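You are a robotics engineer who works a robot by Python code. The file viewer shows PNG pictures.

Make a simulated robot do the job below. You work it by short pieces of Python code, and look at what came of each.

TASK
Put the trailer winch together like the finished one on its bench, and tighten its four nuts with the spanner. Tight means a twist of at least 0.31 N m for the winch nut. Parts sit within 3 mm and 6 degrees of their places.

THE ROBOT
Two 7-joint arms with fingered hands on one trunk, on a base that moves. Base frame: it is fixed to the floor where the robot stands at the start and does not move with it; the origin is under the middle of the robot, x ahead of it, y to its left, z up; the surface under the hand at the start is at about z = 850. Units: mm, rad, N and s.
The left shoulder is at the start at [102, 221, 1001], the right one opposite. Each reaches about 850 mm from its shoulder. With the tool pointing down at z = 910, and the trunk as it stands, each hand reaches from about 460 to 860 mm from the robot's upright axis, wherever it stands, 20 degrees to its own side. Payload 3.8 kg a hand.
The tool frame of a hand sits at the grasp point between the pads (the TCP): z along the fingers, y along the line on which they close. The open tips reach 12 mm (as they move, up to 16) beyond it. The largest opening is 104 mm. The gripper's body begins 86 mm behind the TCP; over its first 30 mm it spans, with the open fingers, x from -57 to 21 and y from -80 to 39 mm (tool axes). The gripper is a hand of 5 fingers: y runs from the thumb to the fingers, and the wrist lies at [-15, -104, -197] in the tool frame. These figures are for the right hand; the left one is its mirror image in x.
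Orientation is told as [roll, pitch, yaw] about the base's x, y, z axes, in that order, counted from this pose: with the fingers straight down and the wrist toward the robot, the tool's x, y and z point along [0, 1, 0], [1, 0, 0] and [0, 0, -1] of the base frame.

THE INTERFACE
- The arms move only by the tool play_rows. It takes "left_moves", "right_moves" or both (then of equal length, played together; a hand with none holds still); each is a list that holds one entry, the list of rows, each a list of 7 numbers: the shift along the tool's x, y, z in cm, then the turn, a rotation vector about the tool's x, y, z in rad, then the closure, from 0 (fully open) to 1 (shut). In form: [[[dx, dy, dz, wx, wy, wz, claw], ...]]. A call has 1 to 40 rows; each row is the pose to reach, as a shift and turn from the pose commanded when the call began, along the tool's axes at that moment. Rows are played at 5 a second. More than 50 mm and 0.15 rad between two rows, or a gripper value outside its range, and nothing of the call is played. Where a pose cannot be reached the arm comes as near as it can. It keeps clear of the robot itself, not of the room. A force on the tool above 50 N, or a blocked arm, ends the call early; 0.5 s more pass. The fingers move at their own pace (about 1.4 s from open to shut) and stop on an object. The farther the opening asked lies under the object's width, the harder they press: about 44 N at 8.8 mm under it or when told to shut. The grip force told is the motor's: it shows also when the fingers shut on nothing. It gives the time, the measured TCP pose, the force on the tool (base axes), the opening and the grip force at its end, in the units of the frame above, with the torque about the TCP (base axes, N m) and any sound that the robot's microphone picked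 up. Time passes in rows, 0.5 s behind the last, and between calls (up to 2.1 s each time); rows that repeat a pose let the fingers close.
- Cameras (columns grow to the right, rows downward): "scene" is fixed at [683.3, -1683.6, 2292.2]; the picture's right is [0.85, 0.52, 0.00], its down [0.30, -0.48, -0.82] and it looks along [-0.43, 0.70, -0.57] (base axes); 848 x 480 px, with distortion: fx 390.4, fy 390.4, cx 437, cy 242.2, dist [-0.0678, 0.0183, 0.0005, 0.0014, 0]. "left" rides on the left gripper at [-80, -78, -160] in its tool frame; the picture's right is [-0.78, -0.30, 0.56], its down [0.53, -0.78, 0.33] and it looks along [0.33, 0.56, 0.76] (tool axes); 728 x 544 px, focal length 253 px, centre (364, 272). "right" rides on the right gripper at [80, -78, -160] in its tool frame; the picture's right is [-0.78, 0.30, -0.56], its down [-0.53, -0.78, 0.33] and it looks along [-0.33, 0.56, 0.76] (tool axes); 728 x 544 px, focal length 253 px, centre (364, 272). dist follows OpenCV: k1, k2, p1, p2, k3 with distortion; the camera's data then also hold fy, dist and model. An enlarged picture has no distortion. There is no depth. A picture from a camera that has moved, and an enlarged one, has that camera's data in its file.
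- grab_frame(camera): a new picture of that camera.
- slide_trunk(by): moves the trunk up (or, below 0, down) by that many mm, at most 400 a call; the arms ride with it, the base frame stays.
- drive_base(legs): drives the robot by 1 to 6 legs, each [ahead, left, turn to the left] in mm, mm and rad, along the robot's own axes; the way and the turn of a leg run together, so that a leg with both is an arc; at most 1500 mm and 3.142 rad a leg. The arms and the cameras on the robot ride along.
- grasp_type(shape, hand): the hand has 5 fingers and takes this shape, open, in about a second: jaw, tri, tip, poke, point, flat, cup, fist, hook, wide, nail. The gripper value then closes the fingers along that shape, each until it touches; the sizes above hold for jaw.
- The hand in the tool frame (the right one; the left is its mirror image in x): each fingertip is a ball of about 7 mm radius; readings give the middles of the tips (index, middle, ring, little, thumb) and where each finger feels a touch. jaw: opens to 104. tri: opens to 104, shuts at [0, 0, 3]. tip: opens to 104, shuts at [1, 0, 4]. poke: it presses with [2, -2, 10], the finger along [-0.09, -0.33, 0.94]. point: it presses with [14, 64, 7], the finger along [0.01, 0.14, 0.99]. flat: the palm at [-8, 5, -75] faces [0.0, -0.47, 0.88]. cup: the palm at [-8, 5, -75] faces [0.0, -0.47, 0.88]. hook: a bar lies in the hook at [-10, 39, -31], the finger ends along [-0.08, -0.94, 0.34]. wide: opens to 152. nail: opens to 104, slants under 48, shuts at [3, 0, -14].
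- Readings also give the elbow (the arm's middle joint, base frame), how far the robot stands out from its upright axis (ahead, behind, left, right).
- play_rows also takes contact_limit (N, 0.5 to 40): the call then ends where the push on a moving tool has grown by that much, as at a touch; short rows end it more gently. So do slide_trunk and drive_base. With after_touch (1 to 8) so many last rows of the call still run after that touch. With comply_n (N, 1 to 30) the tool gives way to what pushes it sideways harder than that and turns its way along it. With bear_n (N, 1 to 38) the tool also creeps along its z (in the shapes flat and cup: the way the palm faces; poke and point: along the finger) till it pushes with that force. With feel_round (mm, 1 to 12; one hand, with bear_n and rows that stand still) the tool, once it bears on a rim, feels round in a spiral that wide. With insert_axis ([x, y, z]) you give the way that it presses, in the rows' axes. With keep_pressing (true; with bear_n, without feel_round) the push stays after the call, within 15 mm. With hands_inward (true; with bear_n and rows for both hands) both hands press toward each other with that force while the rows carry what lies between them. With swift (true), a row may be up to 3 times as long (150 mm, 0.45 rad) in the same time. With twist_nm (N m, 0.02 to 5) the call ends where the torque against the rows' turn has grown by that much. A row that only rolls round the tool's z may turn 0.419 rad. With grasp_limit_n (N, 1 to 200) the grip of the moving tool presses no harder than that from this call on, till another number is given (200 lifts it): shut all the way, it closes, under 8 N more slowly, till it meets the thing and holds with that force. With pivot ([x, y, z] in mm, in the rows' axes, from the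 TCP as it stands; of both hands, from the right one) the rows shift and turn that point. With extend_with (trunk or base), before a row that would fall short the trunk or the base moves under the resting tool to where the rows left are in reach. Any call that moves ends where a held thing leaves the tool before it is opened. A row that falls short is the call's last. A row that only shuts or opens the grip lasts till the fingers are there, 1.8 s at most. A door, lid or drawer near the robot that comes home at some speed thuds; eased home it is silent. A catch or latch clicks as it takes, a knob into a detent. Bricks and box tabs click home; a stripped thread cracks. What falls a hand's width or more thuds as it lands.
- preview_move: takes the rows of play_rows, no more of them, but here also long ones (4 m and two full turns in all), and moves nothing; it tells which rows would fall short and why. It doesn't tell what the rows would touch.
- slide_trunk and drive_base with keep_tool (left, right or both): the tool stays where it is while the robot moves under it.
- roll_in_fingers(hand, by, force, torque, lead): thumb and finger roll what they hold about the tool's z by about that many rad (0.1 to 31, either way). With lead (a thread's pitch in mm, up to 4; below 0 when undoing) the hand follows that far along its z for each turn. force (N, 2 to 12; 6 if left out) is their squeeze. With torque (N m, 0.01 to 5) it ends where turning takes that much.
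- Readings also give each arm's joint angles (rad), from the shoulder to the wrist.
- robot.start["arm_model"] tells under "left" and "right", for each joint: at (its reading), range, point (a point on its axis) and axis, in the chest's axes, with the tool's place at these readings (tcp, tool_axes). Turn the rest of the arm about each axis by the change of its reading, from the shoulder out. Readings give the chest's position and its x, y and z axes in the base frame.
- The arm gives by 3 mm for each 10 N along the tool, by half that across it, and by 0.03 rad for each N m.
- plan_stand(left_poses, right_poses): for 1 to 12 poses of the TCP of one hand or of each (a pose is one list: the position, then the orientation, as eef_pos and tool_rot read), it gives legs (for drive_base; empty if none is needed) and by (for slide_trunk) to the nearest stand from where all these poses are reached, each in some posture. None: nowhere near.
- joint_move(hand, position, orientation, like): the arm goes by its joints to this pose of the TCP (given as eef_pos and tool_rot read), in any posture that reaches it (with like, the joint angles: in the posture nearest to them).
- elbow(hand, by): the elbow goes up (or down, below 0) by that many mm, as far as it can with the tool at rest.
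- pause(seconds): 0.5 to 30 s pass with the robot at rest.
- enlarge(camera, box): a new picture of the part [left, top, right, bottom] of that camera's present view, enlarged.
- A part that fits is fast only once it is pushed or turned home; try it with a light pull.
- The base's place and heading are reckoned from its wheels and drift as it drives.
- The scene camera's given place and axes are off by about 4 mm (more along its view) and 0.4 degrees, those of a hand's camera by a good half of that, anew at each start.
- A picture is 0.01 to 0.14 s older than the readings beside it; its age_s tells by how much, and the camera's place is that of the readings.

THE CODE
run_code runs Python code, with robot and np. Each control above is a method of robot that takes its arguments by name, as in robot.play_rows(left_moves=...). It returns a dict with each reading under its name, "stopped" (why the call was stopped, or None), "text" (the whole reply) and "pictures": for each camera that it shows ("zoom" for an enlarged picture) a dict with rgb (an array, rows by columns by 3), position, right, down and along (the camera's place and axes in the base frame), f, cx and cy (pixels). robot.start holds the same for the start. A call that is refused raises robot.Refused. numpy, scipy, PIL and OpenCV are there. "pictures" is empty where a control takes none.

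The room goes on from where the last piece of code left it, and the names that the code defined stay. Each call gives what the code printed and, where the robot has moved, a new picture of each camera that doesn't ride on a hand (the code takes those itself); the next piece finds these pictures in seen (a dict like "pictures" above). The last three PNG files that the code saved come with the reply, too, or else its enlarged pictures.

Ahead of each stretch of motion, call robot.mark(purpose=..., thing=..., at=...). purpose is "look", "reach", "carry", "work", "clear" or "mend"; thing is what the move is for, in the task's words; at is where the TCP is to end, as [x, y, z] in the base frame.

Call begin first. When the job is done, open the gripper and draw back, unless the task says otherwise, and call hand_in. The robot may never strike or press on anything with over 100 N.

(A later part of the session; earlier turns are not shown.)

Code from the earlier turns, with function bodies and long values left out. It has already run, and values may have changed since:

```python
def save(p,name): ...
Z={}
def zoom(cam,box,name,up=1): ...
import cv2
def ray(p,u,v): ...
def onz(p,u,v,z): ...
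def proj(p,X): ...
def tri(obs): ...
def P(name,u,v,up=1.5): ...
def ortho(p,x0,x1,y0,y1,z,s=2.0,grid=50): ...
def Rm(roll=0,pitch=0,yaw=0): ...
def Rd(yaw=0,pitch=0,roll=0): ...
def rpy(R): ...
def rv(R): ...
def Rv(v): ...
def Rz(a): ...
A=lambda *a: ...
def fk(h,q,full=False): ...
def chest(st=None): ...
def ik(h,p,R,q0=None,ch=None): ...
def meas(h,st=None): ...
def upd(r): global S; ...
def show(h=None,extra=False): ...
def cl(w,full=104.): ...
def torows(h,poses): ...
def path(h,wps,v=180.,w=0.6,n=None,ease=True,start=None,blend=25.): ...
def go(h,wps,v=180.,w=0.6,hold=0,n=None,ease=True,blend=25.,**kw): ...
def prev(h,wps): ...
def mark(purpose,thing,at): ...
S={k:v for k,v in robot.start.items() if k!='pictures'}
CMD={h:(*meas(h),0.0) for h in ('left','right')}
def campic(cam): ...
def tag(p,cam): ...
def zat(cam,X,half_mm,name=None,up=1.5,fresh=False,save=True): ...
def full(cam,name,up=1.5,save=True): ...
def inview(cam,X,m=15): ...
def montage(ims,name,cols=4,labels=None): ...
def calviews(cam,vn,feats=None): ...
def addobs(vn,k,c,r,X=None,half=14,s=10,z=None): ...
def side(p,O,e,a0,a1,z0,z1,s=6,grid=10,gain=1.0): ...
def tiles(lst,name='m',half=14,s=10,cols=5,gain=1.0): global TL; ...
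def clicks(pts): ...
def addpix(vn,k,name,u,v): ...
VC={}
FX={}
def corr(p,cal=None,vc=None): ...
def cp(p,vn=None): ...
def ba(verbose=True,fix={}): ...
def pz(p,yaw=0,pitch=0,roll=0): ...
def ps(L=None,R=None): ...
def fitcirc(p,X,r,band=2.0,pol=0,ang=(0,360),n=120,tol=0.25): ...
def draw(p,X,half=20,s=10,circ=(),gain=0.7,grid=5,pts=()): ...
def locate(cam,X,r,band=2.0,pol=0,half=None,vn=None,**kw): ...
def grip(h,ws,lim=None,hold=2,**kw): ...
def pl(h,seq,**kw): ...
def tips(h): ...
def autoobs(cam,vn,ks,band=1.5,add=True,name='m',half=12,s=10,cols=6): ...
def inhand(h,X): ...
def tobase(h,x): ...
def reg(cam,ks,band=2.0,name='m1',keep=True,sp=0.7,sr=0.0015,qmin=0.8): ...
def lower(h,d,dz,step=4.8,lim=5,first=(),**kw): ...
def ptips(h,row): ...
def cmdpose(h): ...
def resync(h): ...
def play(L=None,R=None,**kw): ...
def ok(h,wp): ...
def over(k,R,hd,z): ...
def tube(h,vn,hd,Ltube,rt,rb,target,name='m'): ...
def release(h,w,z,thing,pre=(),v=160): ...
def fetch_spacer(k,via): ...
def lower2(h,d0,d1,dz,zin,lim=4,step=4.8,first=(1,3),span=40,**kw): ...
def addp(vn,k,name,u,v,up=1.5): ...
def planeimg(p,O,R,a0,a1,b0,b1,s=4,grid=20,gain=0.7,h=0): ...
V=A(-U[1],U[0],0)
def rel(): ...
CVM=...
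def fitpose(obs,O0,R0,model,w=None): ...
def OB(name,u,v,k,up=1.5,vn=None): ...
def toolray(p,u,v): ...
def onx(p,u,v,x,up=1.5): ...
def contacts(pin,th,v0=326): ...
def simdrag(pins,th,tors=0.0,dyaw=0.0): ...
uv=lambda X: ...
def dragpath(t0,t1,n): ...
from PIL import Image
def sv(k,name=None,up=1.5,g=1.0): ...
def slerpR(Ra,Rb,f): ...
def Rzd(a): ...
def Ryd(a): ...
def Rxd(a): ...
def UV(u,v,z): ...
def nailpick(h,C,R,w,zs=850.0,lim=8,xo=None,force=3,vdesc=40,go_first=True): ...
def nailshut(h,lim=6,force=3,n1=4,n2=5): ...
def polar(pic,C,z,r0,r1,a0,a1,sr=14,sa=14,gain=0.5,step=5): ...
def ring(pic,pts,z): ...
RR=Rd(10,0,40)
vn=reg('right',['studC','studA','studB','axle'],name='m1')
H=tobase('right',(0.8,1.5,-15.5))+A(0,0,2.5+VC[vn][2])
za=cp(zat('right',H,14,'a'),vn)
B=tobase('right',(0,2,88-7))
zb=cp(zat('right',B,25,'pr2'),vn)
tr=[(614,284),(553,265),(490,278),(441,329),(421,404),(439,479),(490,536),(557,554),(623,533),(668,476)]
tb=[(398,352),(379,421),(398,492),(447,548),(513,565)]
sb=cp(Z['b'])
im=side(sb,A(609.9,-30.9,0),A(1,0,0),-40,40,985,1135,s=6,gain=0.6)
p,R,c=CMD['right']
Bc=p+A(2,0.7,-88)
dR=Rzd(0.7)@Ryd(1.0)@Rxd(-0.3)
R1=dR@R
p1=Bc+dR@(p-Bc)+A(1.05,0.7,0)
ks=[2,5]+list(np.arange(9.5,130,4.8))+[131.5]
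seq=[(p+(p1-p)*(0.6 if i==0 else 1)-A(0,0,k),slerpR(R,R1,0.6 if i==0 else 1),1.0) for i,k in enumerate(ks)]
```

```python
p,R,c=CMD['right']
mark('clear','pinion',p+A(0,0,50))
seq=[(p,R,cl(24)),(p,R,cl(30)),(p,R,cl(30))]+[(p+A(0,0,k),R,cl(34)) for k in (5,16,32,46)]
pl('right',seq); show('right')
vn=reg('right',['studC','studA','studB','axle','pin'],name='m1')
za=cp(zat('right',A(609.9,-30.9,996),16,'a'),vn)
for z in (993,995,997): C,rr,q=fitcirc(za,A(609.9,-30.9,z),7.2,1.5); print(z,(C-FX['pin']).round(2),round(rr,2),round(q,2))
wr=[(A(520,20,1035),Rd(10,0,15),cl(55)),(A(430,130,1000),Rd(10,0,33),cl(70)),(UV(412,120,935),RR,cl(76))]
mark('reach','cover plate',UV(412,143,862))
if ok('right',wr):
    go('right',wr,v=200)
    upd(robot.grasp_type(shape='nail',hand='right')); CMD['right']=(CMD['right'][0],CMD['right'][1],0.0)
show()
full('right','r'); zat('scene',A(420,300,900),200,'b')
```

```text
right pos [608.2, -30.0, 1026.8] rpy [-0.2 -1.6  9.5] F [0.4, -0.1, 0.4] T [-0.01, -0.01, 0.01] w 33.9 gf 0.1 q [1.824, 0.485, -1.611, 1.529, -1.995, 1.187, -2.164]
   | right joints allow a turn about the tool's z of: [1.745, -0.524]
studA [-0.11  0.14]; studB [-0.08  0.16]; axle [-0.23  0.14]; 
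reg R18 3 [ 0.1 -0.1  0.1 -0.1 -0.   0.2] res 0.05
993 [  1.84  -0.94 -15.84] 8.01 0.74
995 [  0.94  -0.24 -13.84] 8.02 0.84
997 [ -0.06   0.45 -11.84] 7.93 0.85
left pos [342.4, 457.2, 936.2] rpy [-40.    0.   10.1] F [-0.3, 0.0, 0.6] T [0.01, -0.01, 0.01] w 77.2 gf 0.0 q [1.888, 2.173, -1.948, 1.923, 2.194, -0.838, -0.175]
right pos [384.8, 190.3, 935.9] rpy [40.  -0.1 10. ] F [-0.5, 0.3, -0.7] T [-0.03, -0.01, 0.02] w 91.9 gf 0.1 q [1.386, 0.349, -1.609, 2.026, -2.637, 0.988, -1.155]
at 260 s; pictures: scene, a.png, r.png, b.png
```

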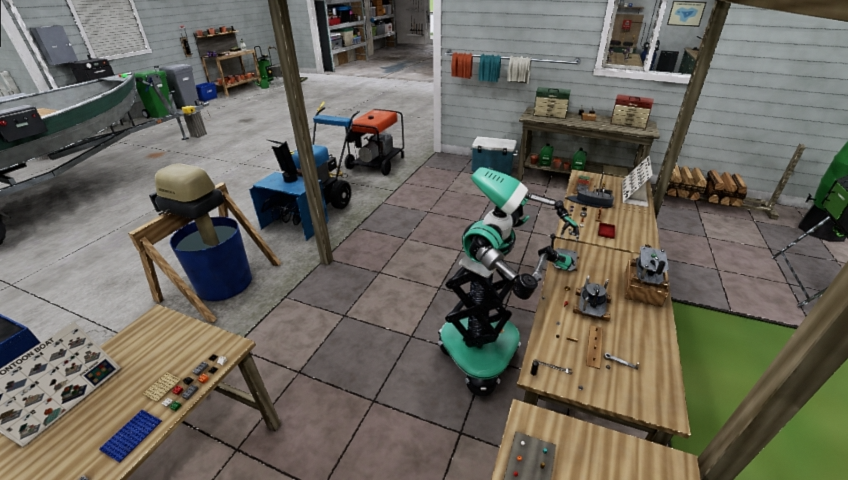

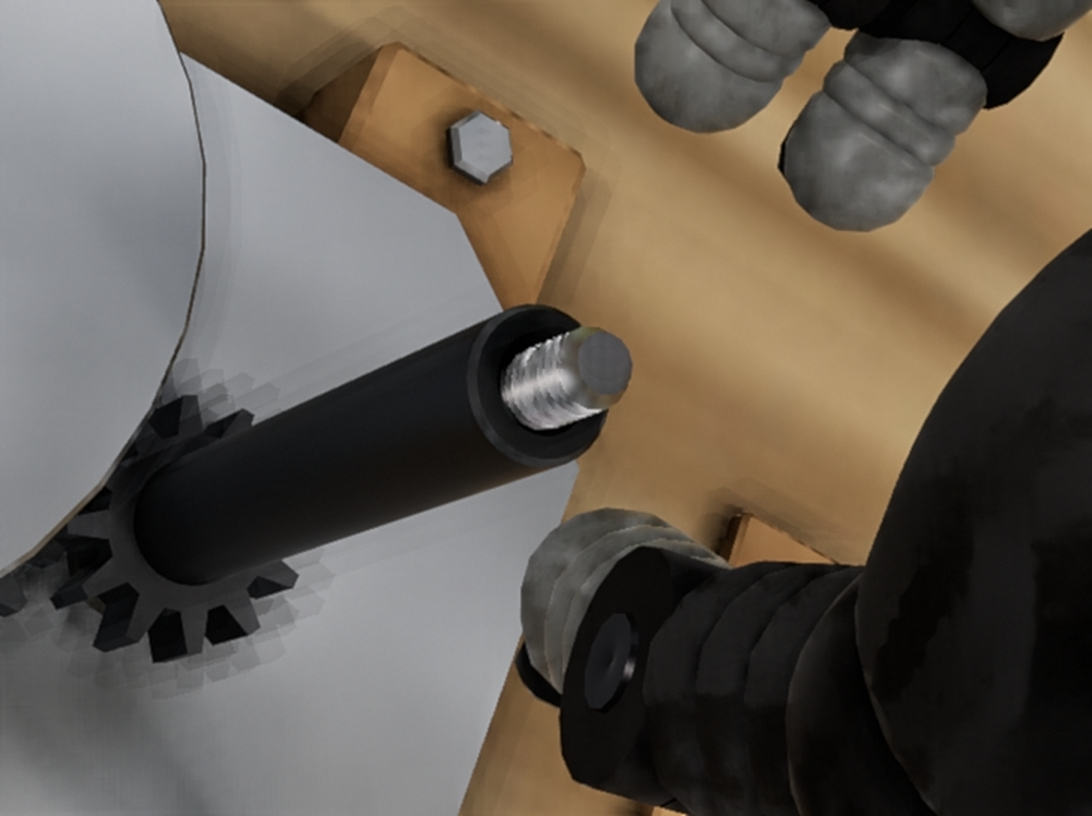

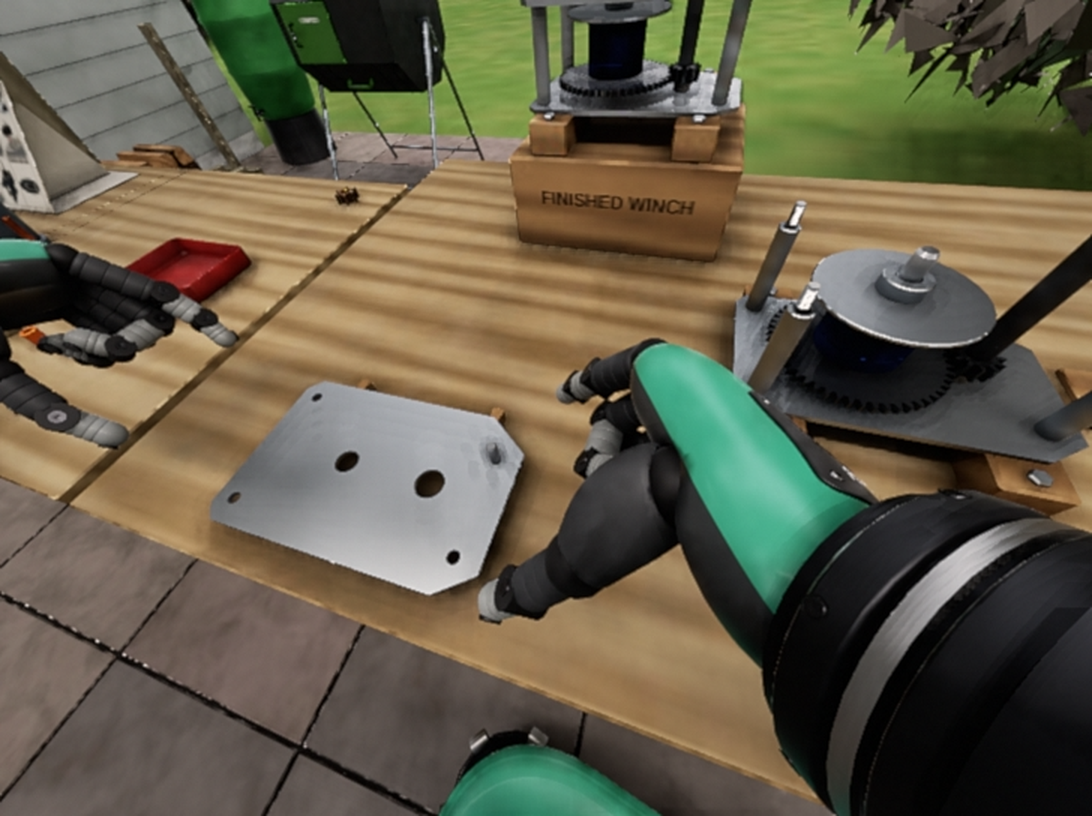

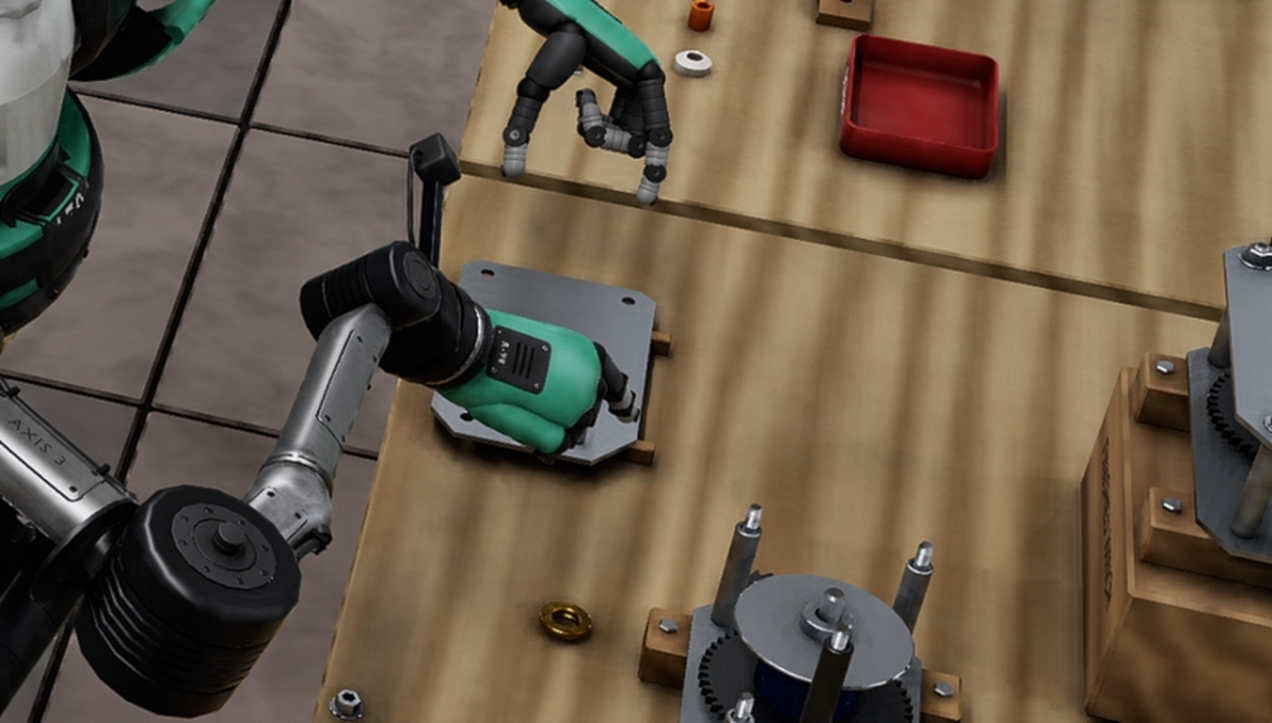

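```python
zat('scene',A(750,-450,850),330,'a'); zat('scene',A(500,900,850),380,'c'); zat('right',A(600,0,860),70,'d'); sv('d',g=0.5)
```

```text
at 264 s; pictures: a.png, c.png, d.png
```

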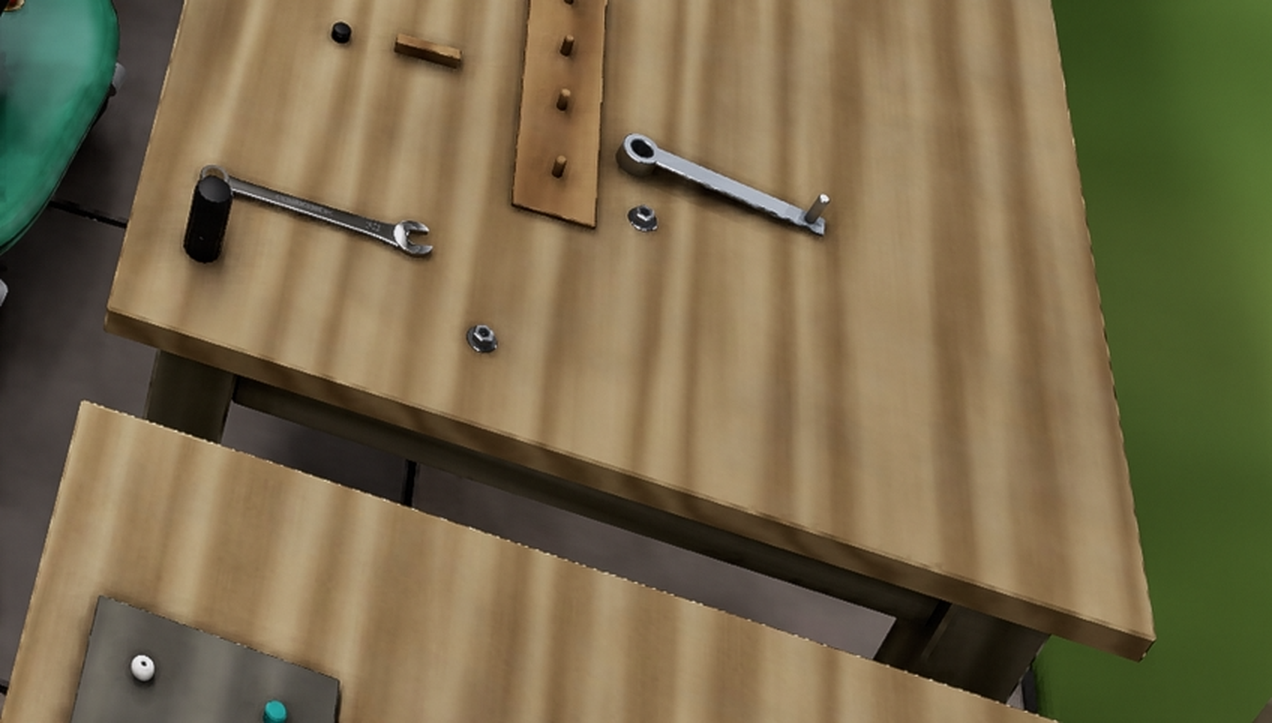

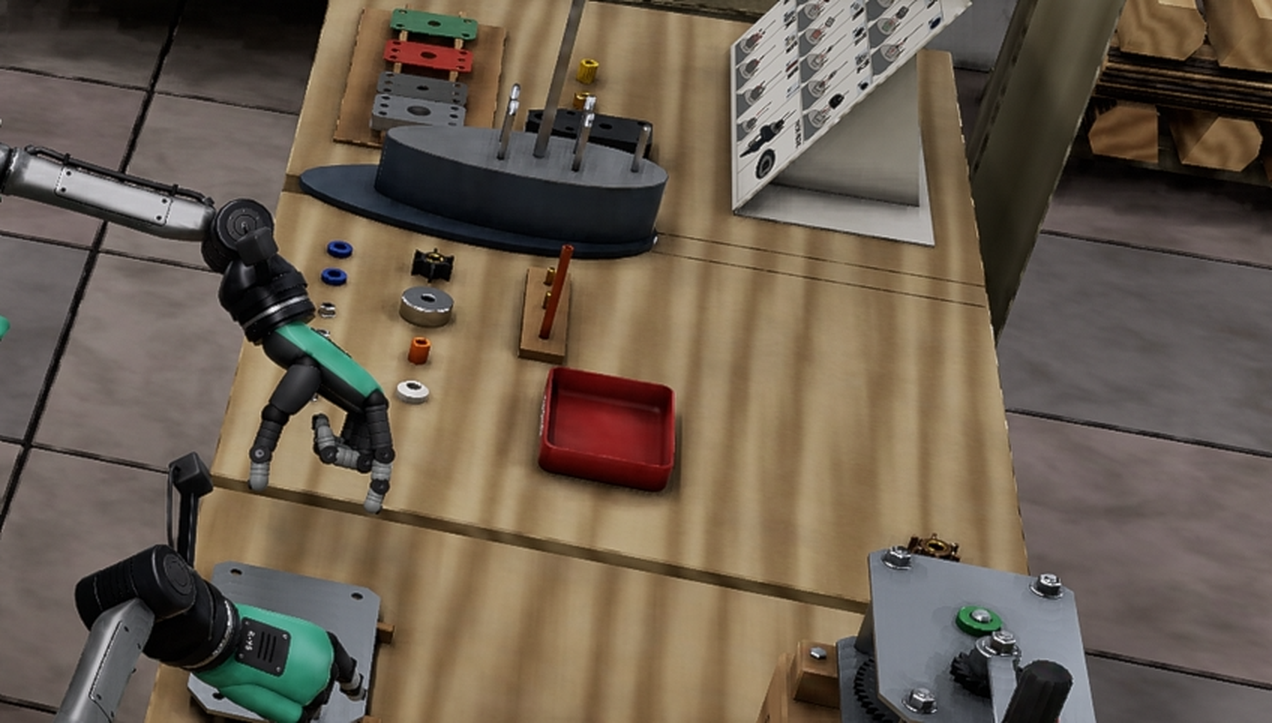

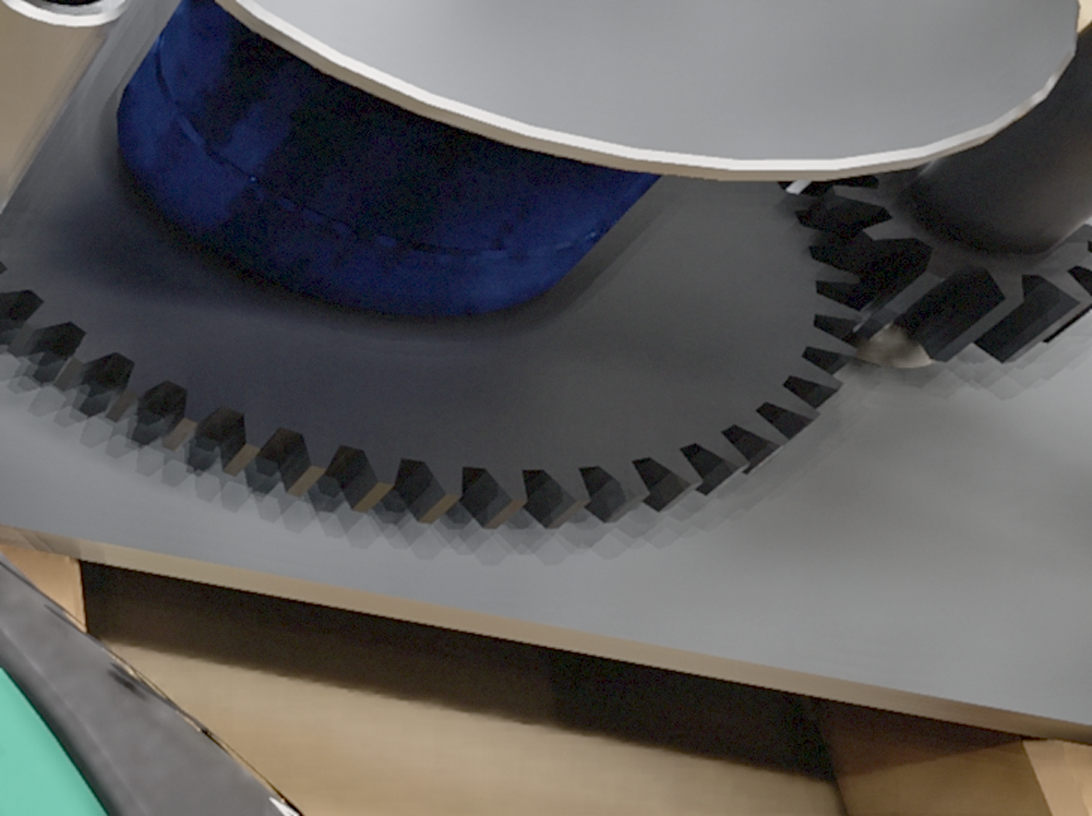

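```python
im=np.asarray(Z['c']['rgb']).astype(np.uint8); patch=im[int(625/1.5)-1:int(625/1.5)+2,int(966/1.5)-2:int(966/1.5)+2].reshape(-1,3); print(patch.mean(0))
hsv=cv2.cvtColor(patch.reshape(1,-1,3),cv2.COLOR_RGB2HSV)[0]; print(hsv.mean(0))
def greens(rgb,amin=12,amax=900):
    h=cv2.cvtColor(np.asarray(rgb).astype(np.uint8),cv2.COLOR_RGB2HSV)
    m=((h[...,0]>=55)&(h[...,0]<=74)&(h[...,1]>95)&(h[...,2]>18)).astype(np.uint8)
    m=cv2.morphologyEx(m,cv2.MORPH_OPEN,np.ones((2,2),np.uint8)); m=cv2.morphologyEx(m,cv2.MORPH_CLOSE,np.ones((5,5),np.uint8))
    n,lab,st,ce=cv2.connectedComponentsWithStats(m)
    return [(ce[i],st[i]) for i in range(1,n) if amin<=st[i,4]<=amax and st[i,2]<60 and st[i,3]<60]
TILES={}; crops=[]; labs=[]
for j,top in enumerate(range(0,480-79,80)):
    for i,left in enumerate(range(0,848-140,141)):
        r=robot.enlarge(camera='scene',box=[left,top,left+141,top+80]); pic=r['pictures']['zoom']; TILES[(i,j)]=pic
        rgb=np.asarray(pic['rgb']).astype(np.uint8)
        for c,st in greens(rgb):
            x,y=int(c[0]),int(c[1]); pad=cv2.copyMakeBorder(rgb,40,40,40,40,cv2.BORDER_CONSTANT)
            crops.append(cv2.resize(pad[y:y+80,x:x+80],(130,130))); labs.append('%d,%d %d,%d'%(i,j,x,y))
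print(len(crops))
if crops:
    montage(crops[:96],'m1',cols=12,labels=labs[:96])
    if len(crops)>96: montage(crops[96:192],'m2',cols=12,labels=labs[96:192])
```

```text
[29.    64.417 38.083]
[ 67.667 175.833  64.417]
33
at 275 s; pictures: m1.png
```

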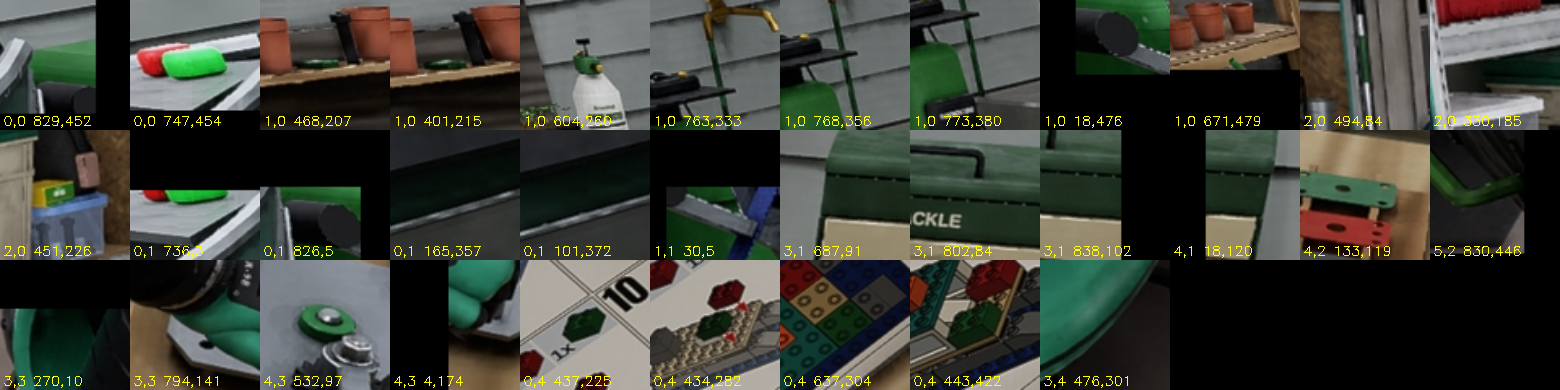

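```python
obs=[OB('l',580,447,'hA'),OB('l',636,582,'hB'),OB('l',689.5,484,'hX'),OB('l',771,461,'hP'),OB('l',853,497.5,'hC'),
     OB('r',316.5,397,'hA'),OB('r',234,497.5,'hB'),OB('r',346.5,461.5,'hX'),OB('r',429.5,483.5,'hP'),OB('r',453,557,'hC')]
O,RC=fitpose(obs,UV(416,279,870.5),Rzd(-80),CVM); print(O.round(1),uv(O).round(1)); print(RC.round(3),np.degrees(np.arctan2(RC[1,0],RC[0,0])))
HR={'hX':9.15,'hP':11.15,'hA':4.6,'hB':4.6,'hC':4.6}
def holes(cam,O,RC,ks=('hA','hB','hX','hP','hC'),vn=None,band=2.0,name=None):
    out=[]; ims=[]
    for k in ks:
        X=O+RC@A(*CVM[k])
        try: z=cp(zat(cam,X,HR[k]+8,'tmp',save=False),vn)
        except Exception as e: print(k,'no view'); continue
        C,rr,q=fitcirc(z,X,HR[k],band); 
        good=q>0.6 and abs(rr-HR[k])<0.6
        print(cam,k,(C-X)[:2].round(2),round(rr,2),round(q,2),'' if good else 'BAD')
        ims.append(draw(z,C,15,8,[(C,rr)]))
        if good: u=proj(z,C); out.append((z,u[0],u[1],k))
    if name: montage(ims,name,cols=5)
    return out
ol=holes('left',O,RC,name='m1'); orr=holes('right',O,RC,name='m2')
for o in (ol,orr,ol+orr):
    O2,R2=fitpose(o,O,RC,CVM); print(uv(O2).round(2),O2[2].round(2),np.degrees(np.arctan2(R2[1,0],R2[0,0])).round(2),R2[2].round(4))
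O,RC=O2,R2
```

```text
fit res [0.95 0.62 0.22 0.11 0.91 0.19 0.48 0.5  0.66 0.63]
[360.5 351.  868.9] [416.  283.1]
[[ 0.18   0.984 -0.004]
 [-0.984  0.18  -0.001]
 [-0.     0.004  1.   ]] -79.602582990181
left hA [-0.51  1.09] 4.65 1.0 
left hB [-0.53  0.72] 4.67 1.0 
left hX [-0.32  0.61] 9.36 1.0 
left hP [-0.09  0.22] 11.37 1.0 
left hC [-0.19 -0.33] 4.68 1.0 
right hA [-0.34 -0.59] 4.6 1.0 
right hB [-0.53 -0.11] 4.64 1.0 
right hX [-0.27 -0.6 ] 9.31 1.0 
right hP [-0.18 -0.85] 11.31 1.0 
right hC [-0.32 -0.92] 4.62 1.0 
fit res [0.03 0.02 0.02 0.05 0.05]
[415.49 284.33] 869.88 -79.56 [ 0.001 -0.003  1.   ]
fit res [0.04 0.01 0.03 0.04 0.04]
[415.32 281.82] 869.75 -79.57 [-0.001 -0.002  1.   ]
fit res [0.82 0.57 0.24 0.31 0.54 0.2  0.42 0.11 0.53 0.77]
[415.85 283.14] 868.32 -79.55 [0.    0.001 1.   ]
at 282 s; pictures: m1.png, m2.png
```

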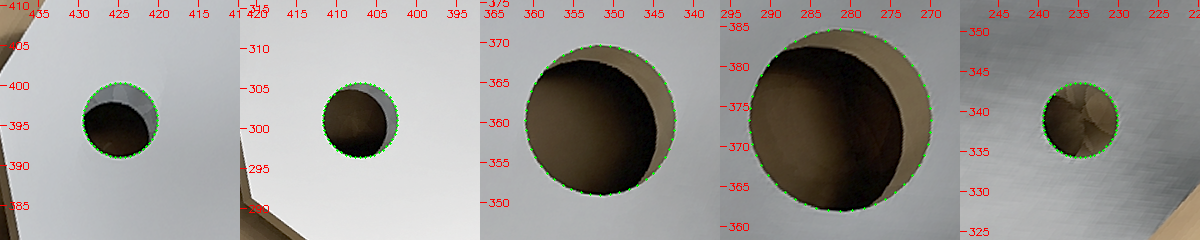

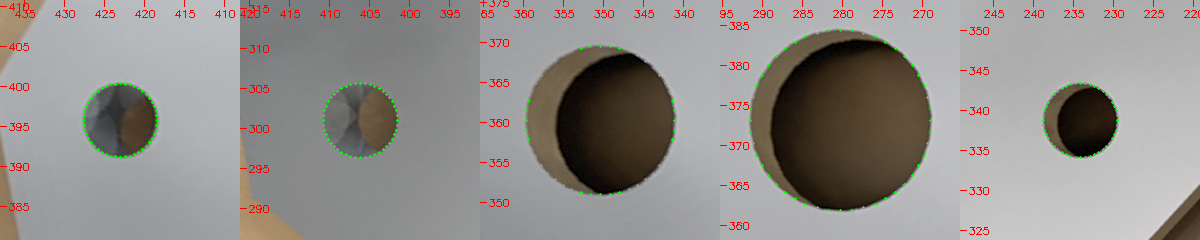

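```python
RL=Rd(10.44,0,-40); RR=Rd(10.44,0,40)
tL=UV(415.2,377.5,867); tR=UV(412.4,138.5,867)
wl=[(tL,RL,cl(64))]; wr=[(tR,RR,cl(59))]
mark('reach','cover plate',tR)
if ok('left',wl) and ok('right',wr):
    Ls=list(path('left',wl,n=9)); Rs=list(path('right',wr,n=9))
    Rs=[(a,b,cl(59)) for a,b,c in Rs]; Ls=[(a,b,cl(64)) for a,b,c in Ls]
    play(L=Ls+[Ls[-1]],R=Rs+[Rs[-1]]); show(); tips('left'); tips('right')
def balls(h):
    p,R=meas(h); t=S[h+'_fingertips']; return [p+R@np.array(t[i]) for i in (0,4)]
for h in ('left','right'): print(h,[(uv(b).round(1),b[2].round(1)) for b in balls(h)])
zat('left',tL,55,'a'); zat('right',tR,55,'c'); zat('scene',UV(415,260,880),100,'b')
```

```text
left pos [344.0, 443.9, 866.7] rpy [-40.   -0.1  10.4] F [-1.1, -0.2, -0.8] T [0.02, -0.03, 0.01] w 63.6 gf 0.0 q [1.939, 2.133, -2.182, 1.881, 2.232, -0.686, -0.316]
right pos [381.8, 208.7, 868.2] rpy [39.9 -0.1 10.7] F [0.4, 0.2, -0.5] T [0.03, -0.04, 0.05] w 59.3 gf 0.1 q [1.278, 0.278, -1.702, 1.888, -2.803, 0.894, -1.105]
   | left joints allow a turn about the tool's z of: [0.873, -3.316]
   | right joints allow a turn about the tool's z of: [5.236, -2.967]
left tips [[-0.1, 38.9, -1.7], [8.9, -3.7, -47.8], [24.8, -7.2, -55.1], [36.0, -8.2, -62.1], [0.1, -40.2, -3.1]]
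right tips [[0.0, 36.4, -4.6], [-9.1, -3.3, -47.2], [-24.8, -6.8, -55.3], [-36.5, -7.8, -61.7], [0.4, -36.1, -5.7]]
left [(array([454.7, 378.7]), np.float64(868.1)), (array([375.6, 379.2]), np.float64(869.0))]
right [(array([448.7, 136.7]), np.float64(871.8)), (array([376.2, 135.5]), np.float64(872.8))]
at 285 s; pictures: scene, a.png, c.png, b.png
```

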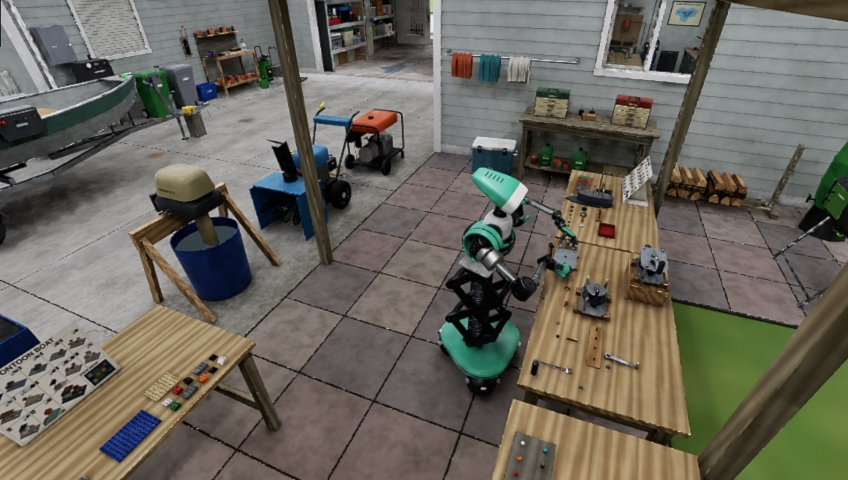

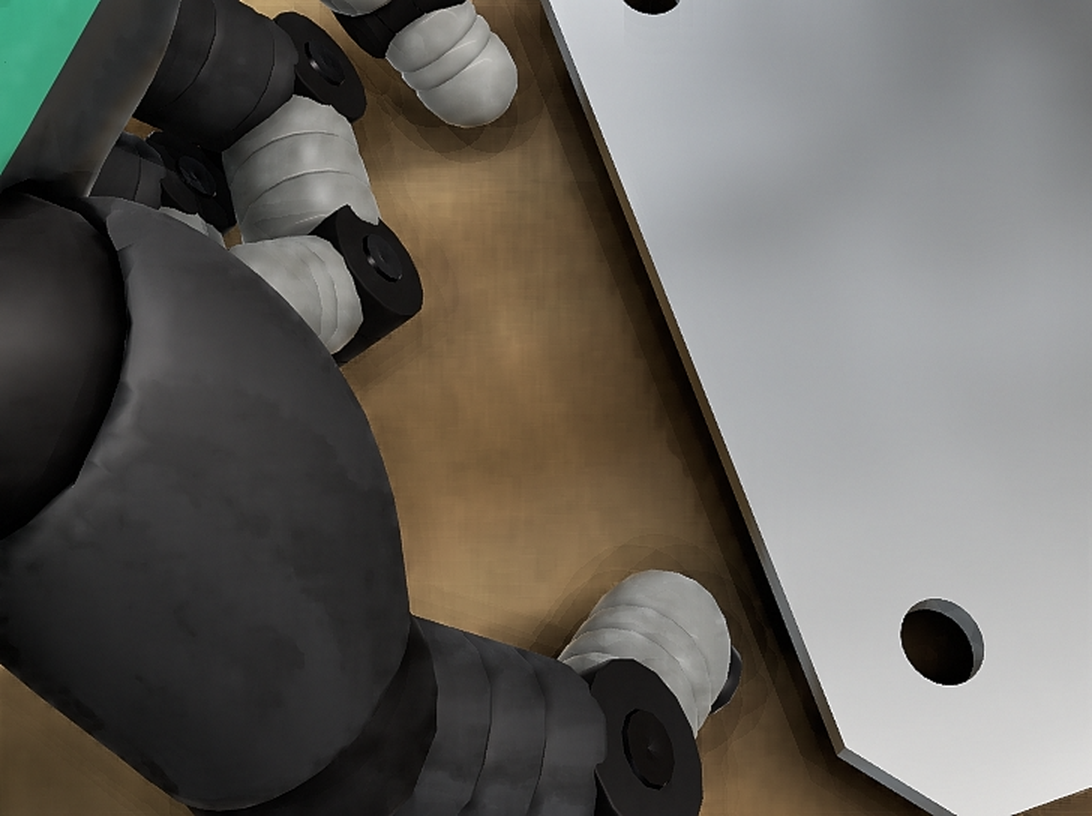

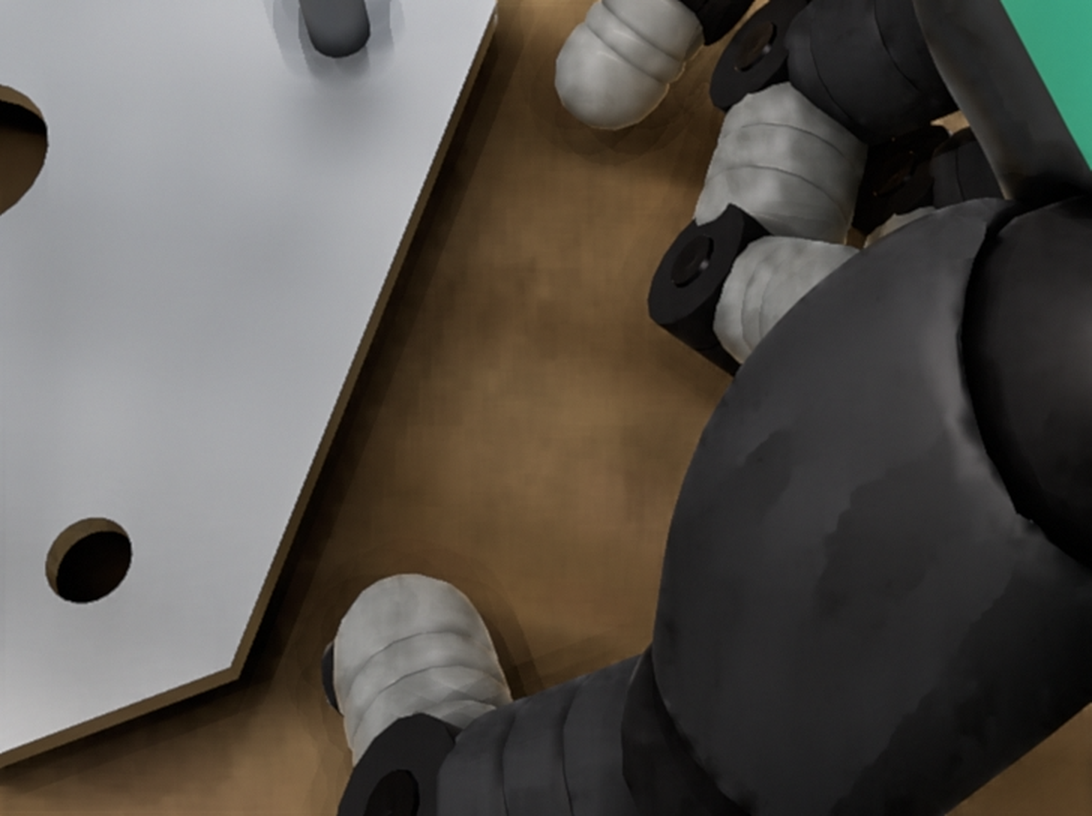

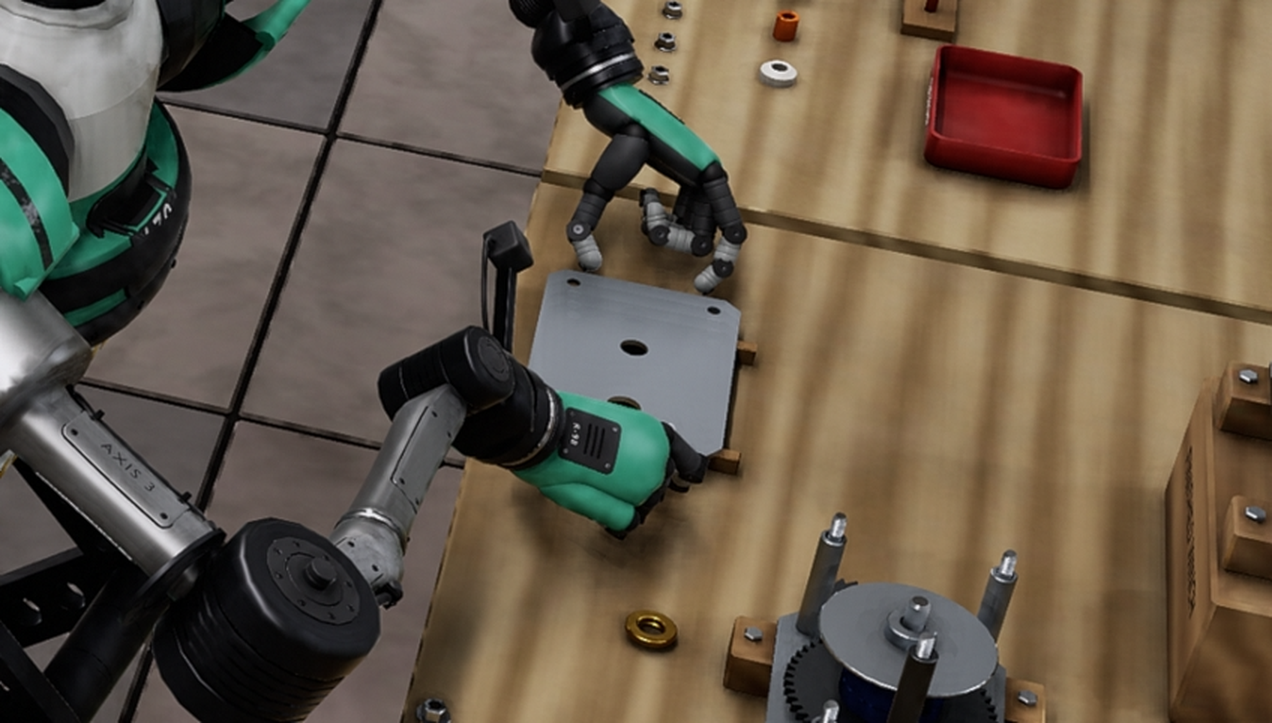

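```python
def two(dL,dR,n,hold=0,**kw):
    pL,RL_,cL=CMD['left']; pR,RR_,cR=CMD['right']
    fs=list(np.linspace(0,1,n+1)[1:])+[1]*hold
    return play(L=[(pL+dL*f,RL_,cL) for f in fs],R=[(pR+dR*f,RR_,cR) for f in fs],**kw)
two(-V*5+A(0,0,-9.5),V*6+A(0,0,-12.5),7,hold=1,contact_limit=2.5); show()
for h in ('left','right'): print(h,[(uv(b).round(1),b[2].round(1)) for b in balls(h)])
```

```text
left pos [344.1, 438.9, 856.8] rpy [-40.   -0.1  10.4] F [-0.2, -0.2, 0.2] T [0.0, -0.02, 0.03] w 63.6 gf 0.1 q [1.95, 2.124, -2.218, 1.878, 2.238, -0.66, -0.332]
right pos [381.0, 213.6, 855.5] rpy [39.9 -0.1 10.7] F [0.6, 0.9, 1.0] T [0.0, 0.04, 0.0] w 59.3 gf 0.0 q [1.253, 0.257, -1.712, 1.854, -2.833, 0.881, -1.096]
   | left joints allow a turn about the tool's z of: [0.698, -3.316]
   | right joints allow a turn about the tool's z of: [4.538, 0.0]
left [(array([454. , 373.7]), np.float64(858.2)), (array([374.9, 374.3]), np.float64(859.1))]
right [(array([448.3, 141. ]), np.float64(860.8)), (array([376.2, 140.4]), np.float64(860.1))]
at 287 s; pictures: scene
```

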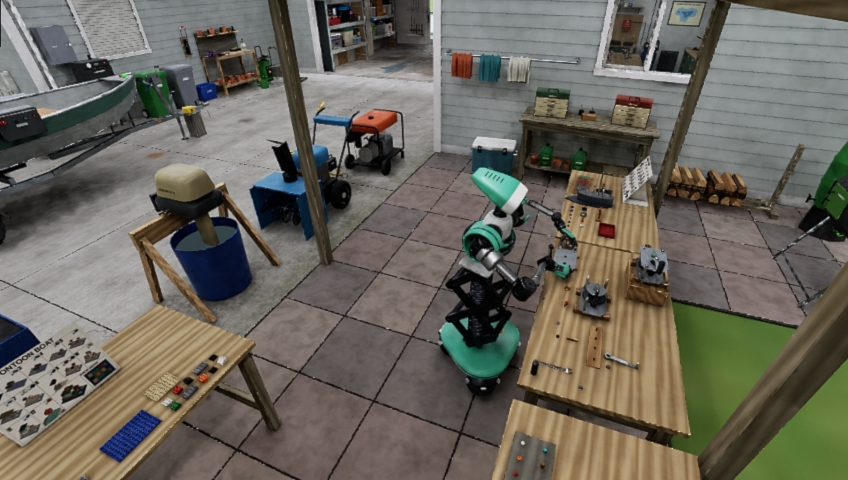

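```python
pL,RL_,cL=CMD['left']; pR,RR_,cR=CMD['right']
Ls=[];Rs=[]
for i,k in enumerate((2,4,6,7,8,9,10,10)):
    f=min(1,(i+1)/2)
    Ls.append((pL-V*k+A(0,0,-0.4*f),RL_,cL)); Rs.append((pR+V*(k+1.3*f)+A(0,0,-2.0*f),RR_,cR))
play(L=Ls,R=Rs,contact_limit=7); show(); tips('left'); tips('right')
for h in ('left','right'): print(h,[(uv(b).round(1),b[2].round(1)) for b in balls(h)],uv(CMD[h][0]).round(1))
zat('left',tL,55,'a'); zat('right',tR,55,'c')
```

```text
left pos [345.4, 431.1, 857.6] rpy [-40.    0.1  10.5] F [0.0, 5.3, 0.3] T [-0.01, 0.04, -0.03] w 63.5 gf 0.1 q [1.934, 2.119, -2.215, 1.906, 2.224, -0.634, -0.307]
right pos [378.7, 223.6, 854.8] rpy [39.9 -0.1 10.7] F [0.5, -4.7, 4.2] T [-0.03, 0.03, 0.1] w 58.8 gf 0.0 q [1.248, 0.225, -1.71, 1.829, -2.833, 0.888, -1.096]
   | left_touch: [[-5.0, 41.6, -3.5], -, -, -, [-0.9, -39.9, 0.0]]
   | right_touch: [[0.1, 37.6, -2.8], -, -, -, [-1.2, -36.5, -0.9]]
   | left joints allow a turn about the tool's z of: [0.873, -3.142]
   | right joints allow a turn about the tool's z of: [2.618, 0.0]
left tips [[1.0, 39.3, -1.9], [8.9, -3.7, -47.8], [24.8, -7.2, -55.1], [36.0, -8.2, -62.1], [0.7, -40.6, -3.4]]
right tips [[0.2, 37.0, -7.0], [-9.1, -3.3, -47.2], [-24.8, -6.8, -55.3], [-36.5, -7.8, -61.7], [-1.4, -37.1, -6.6]]
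left [(array([454.3, 366.9]), np.float64(858.4)), (array([374.4, 367. ]), np.float64(859.8))] [415.2 362.5]
right [(array([448.8, 150.5]), np.float64(860.3)), (array([374.7, 148.7]), np.float64(858.9))] [412.4 155.8]
at 289 s; pictures: scene, a.png, c.png
```

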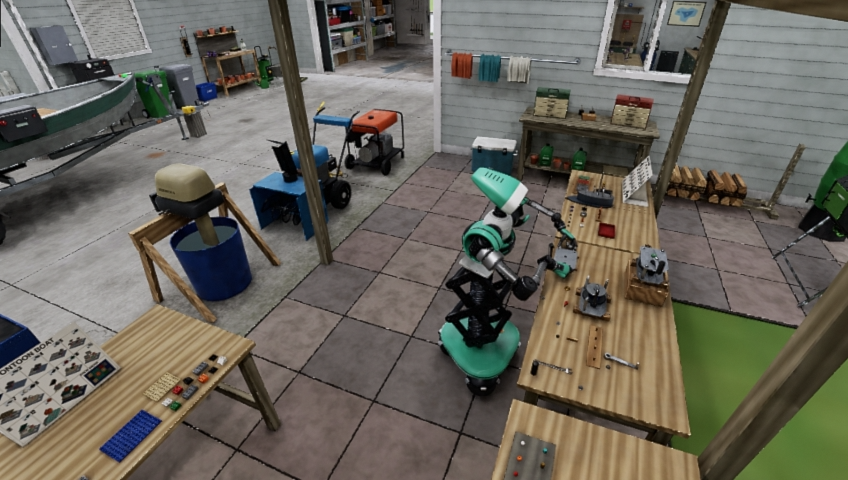

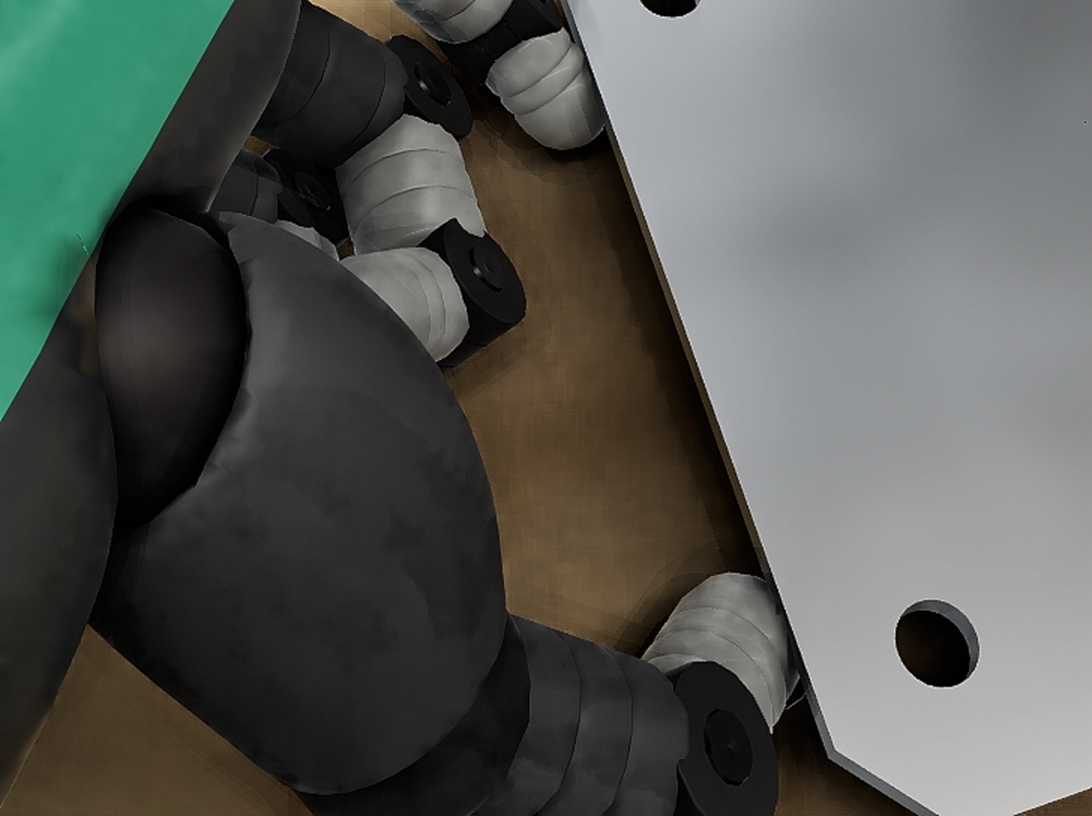

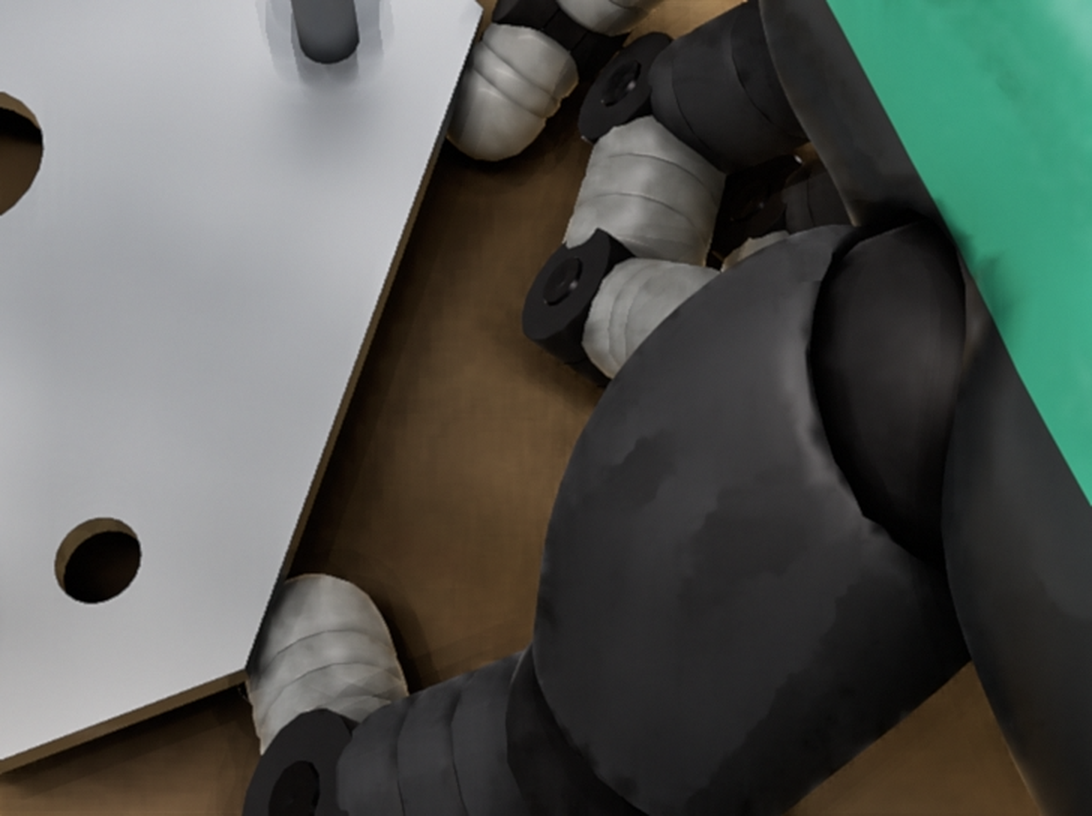

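```python
pL,RL_,cL=CMD['left']; pR,RR_,cR=CMD['right']
mark('carry','cover plate',UV(591,-201,955))
Ls=[];Rs=[]
for s,z in ((1,0.3),(2,1),(2.4,2.5),(2.4,5),(2.4,8),(2.4,11),(2.4,13),(2.4,13),(2.4,13),(2.4,13)):
    Ls.append((pL-V*s+A(0,0,z),RL_,cL)); Rs.append((pR+V*s+A(0,0,z+0.6*min(1,z/2)),RR_,cR))
play(L=Ls,R=Rs); show(); tips('left'); tips('right')
for h in ('left','right'): print(h,[(uv(b).round(1),b[2].round(1)) for b in balls(h)],uv(CMD[h][0]).round(1))
zat('left',tL,55,'a'); zat('right',tR,55,'c'); zat('scene',UV(415,260,880),100,'b')
```

```text
left pos [345.7, 430.9, 867.9] rpy [-40.    0.2  10.7] F [-1.7, 6.5, -3.8] T [-0.07, 0.04, 0.03] w 64.0 gf 0.0 q [1.906, 2.129, -2.168, 1.932, 2.208, -0.642, -0.271]
right pos [379.9, 224.7, 863.7] rpy [39.8  0.1 10.3] F [0.5, -7.5, -4.2] T [0.11, 0.01, -0.13] w 58.5 gf 0.1 q [1.264, 0.223, -1.698, 1.841, -2.812, 0.911, -1.098]
   | left_mean force: [-1.56, 7.7, -4.08]
   | left_touch: [[-4.5, 43.4, -1.5], -, -, -, [-7.3, -41.9, -5.4]]
   | right_mean force: [1.37, -7.9, -3.83]
   | right_touch: [[5.6, 40.9, -8.6], -, -, -, [5.8, -40.3, -11.7]]
   | left joints allow a turn about the tool's z of: [1.047, -3.142]
   | right joints allow a turn about the tool's z of: [2.618, 0.0]
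left tips [[0.2, 38.6, -2.5], [8.9, -3.7, -47.8], [24.8, -7.2, -55.1], [36.0, -8.2, -62.1], [-1.2, -40.5, -3.4]]
right tips [[0.2, 37.0, -7.0], [-9.1, -3.3, -47.2], [-24.8, -6.8, -55.3], [-36.5, -7.8, -61.7], [1.3, -39.1, -7.3]]
left [(array([453.9, 366.6]), np.float64(869.6)), (array([374.8, 365.1]), np.float64(871.4))] [415.2 360.1]
right [(array([450.2, 151.2]), np.float64(869.2)), (array([374.1, 151.5]), np.float64(870.2))] [412.4 158.2]
at 291 s; pictures: scene, a.png, c.png, b.png
```

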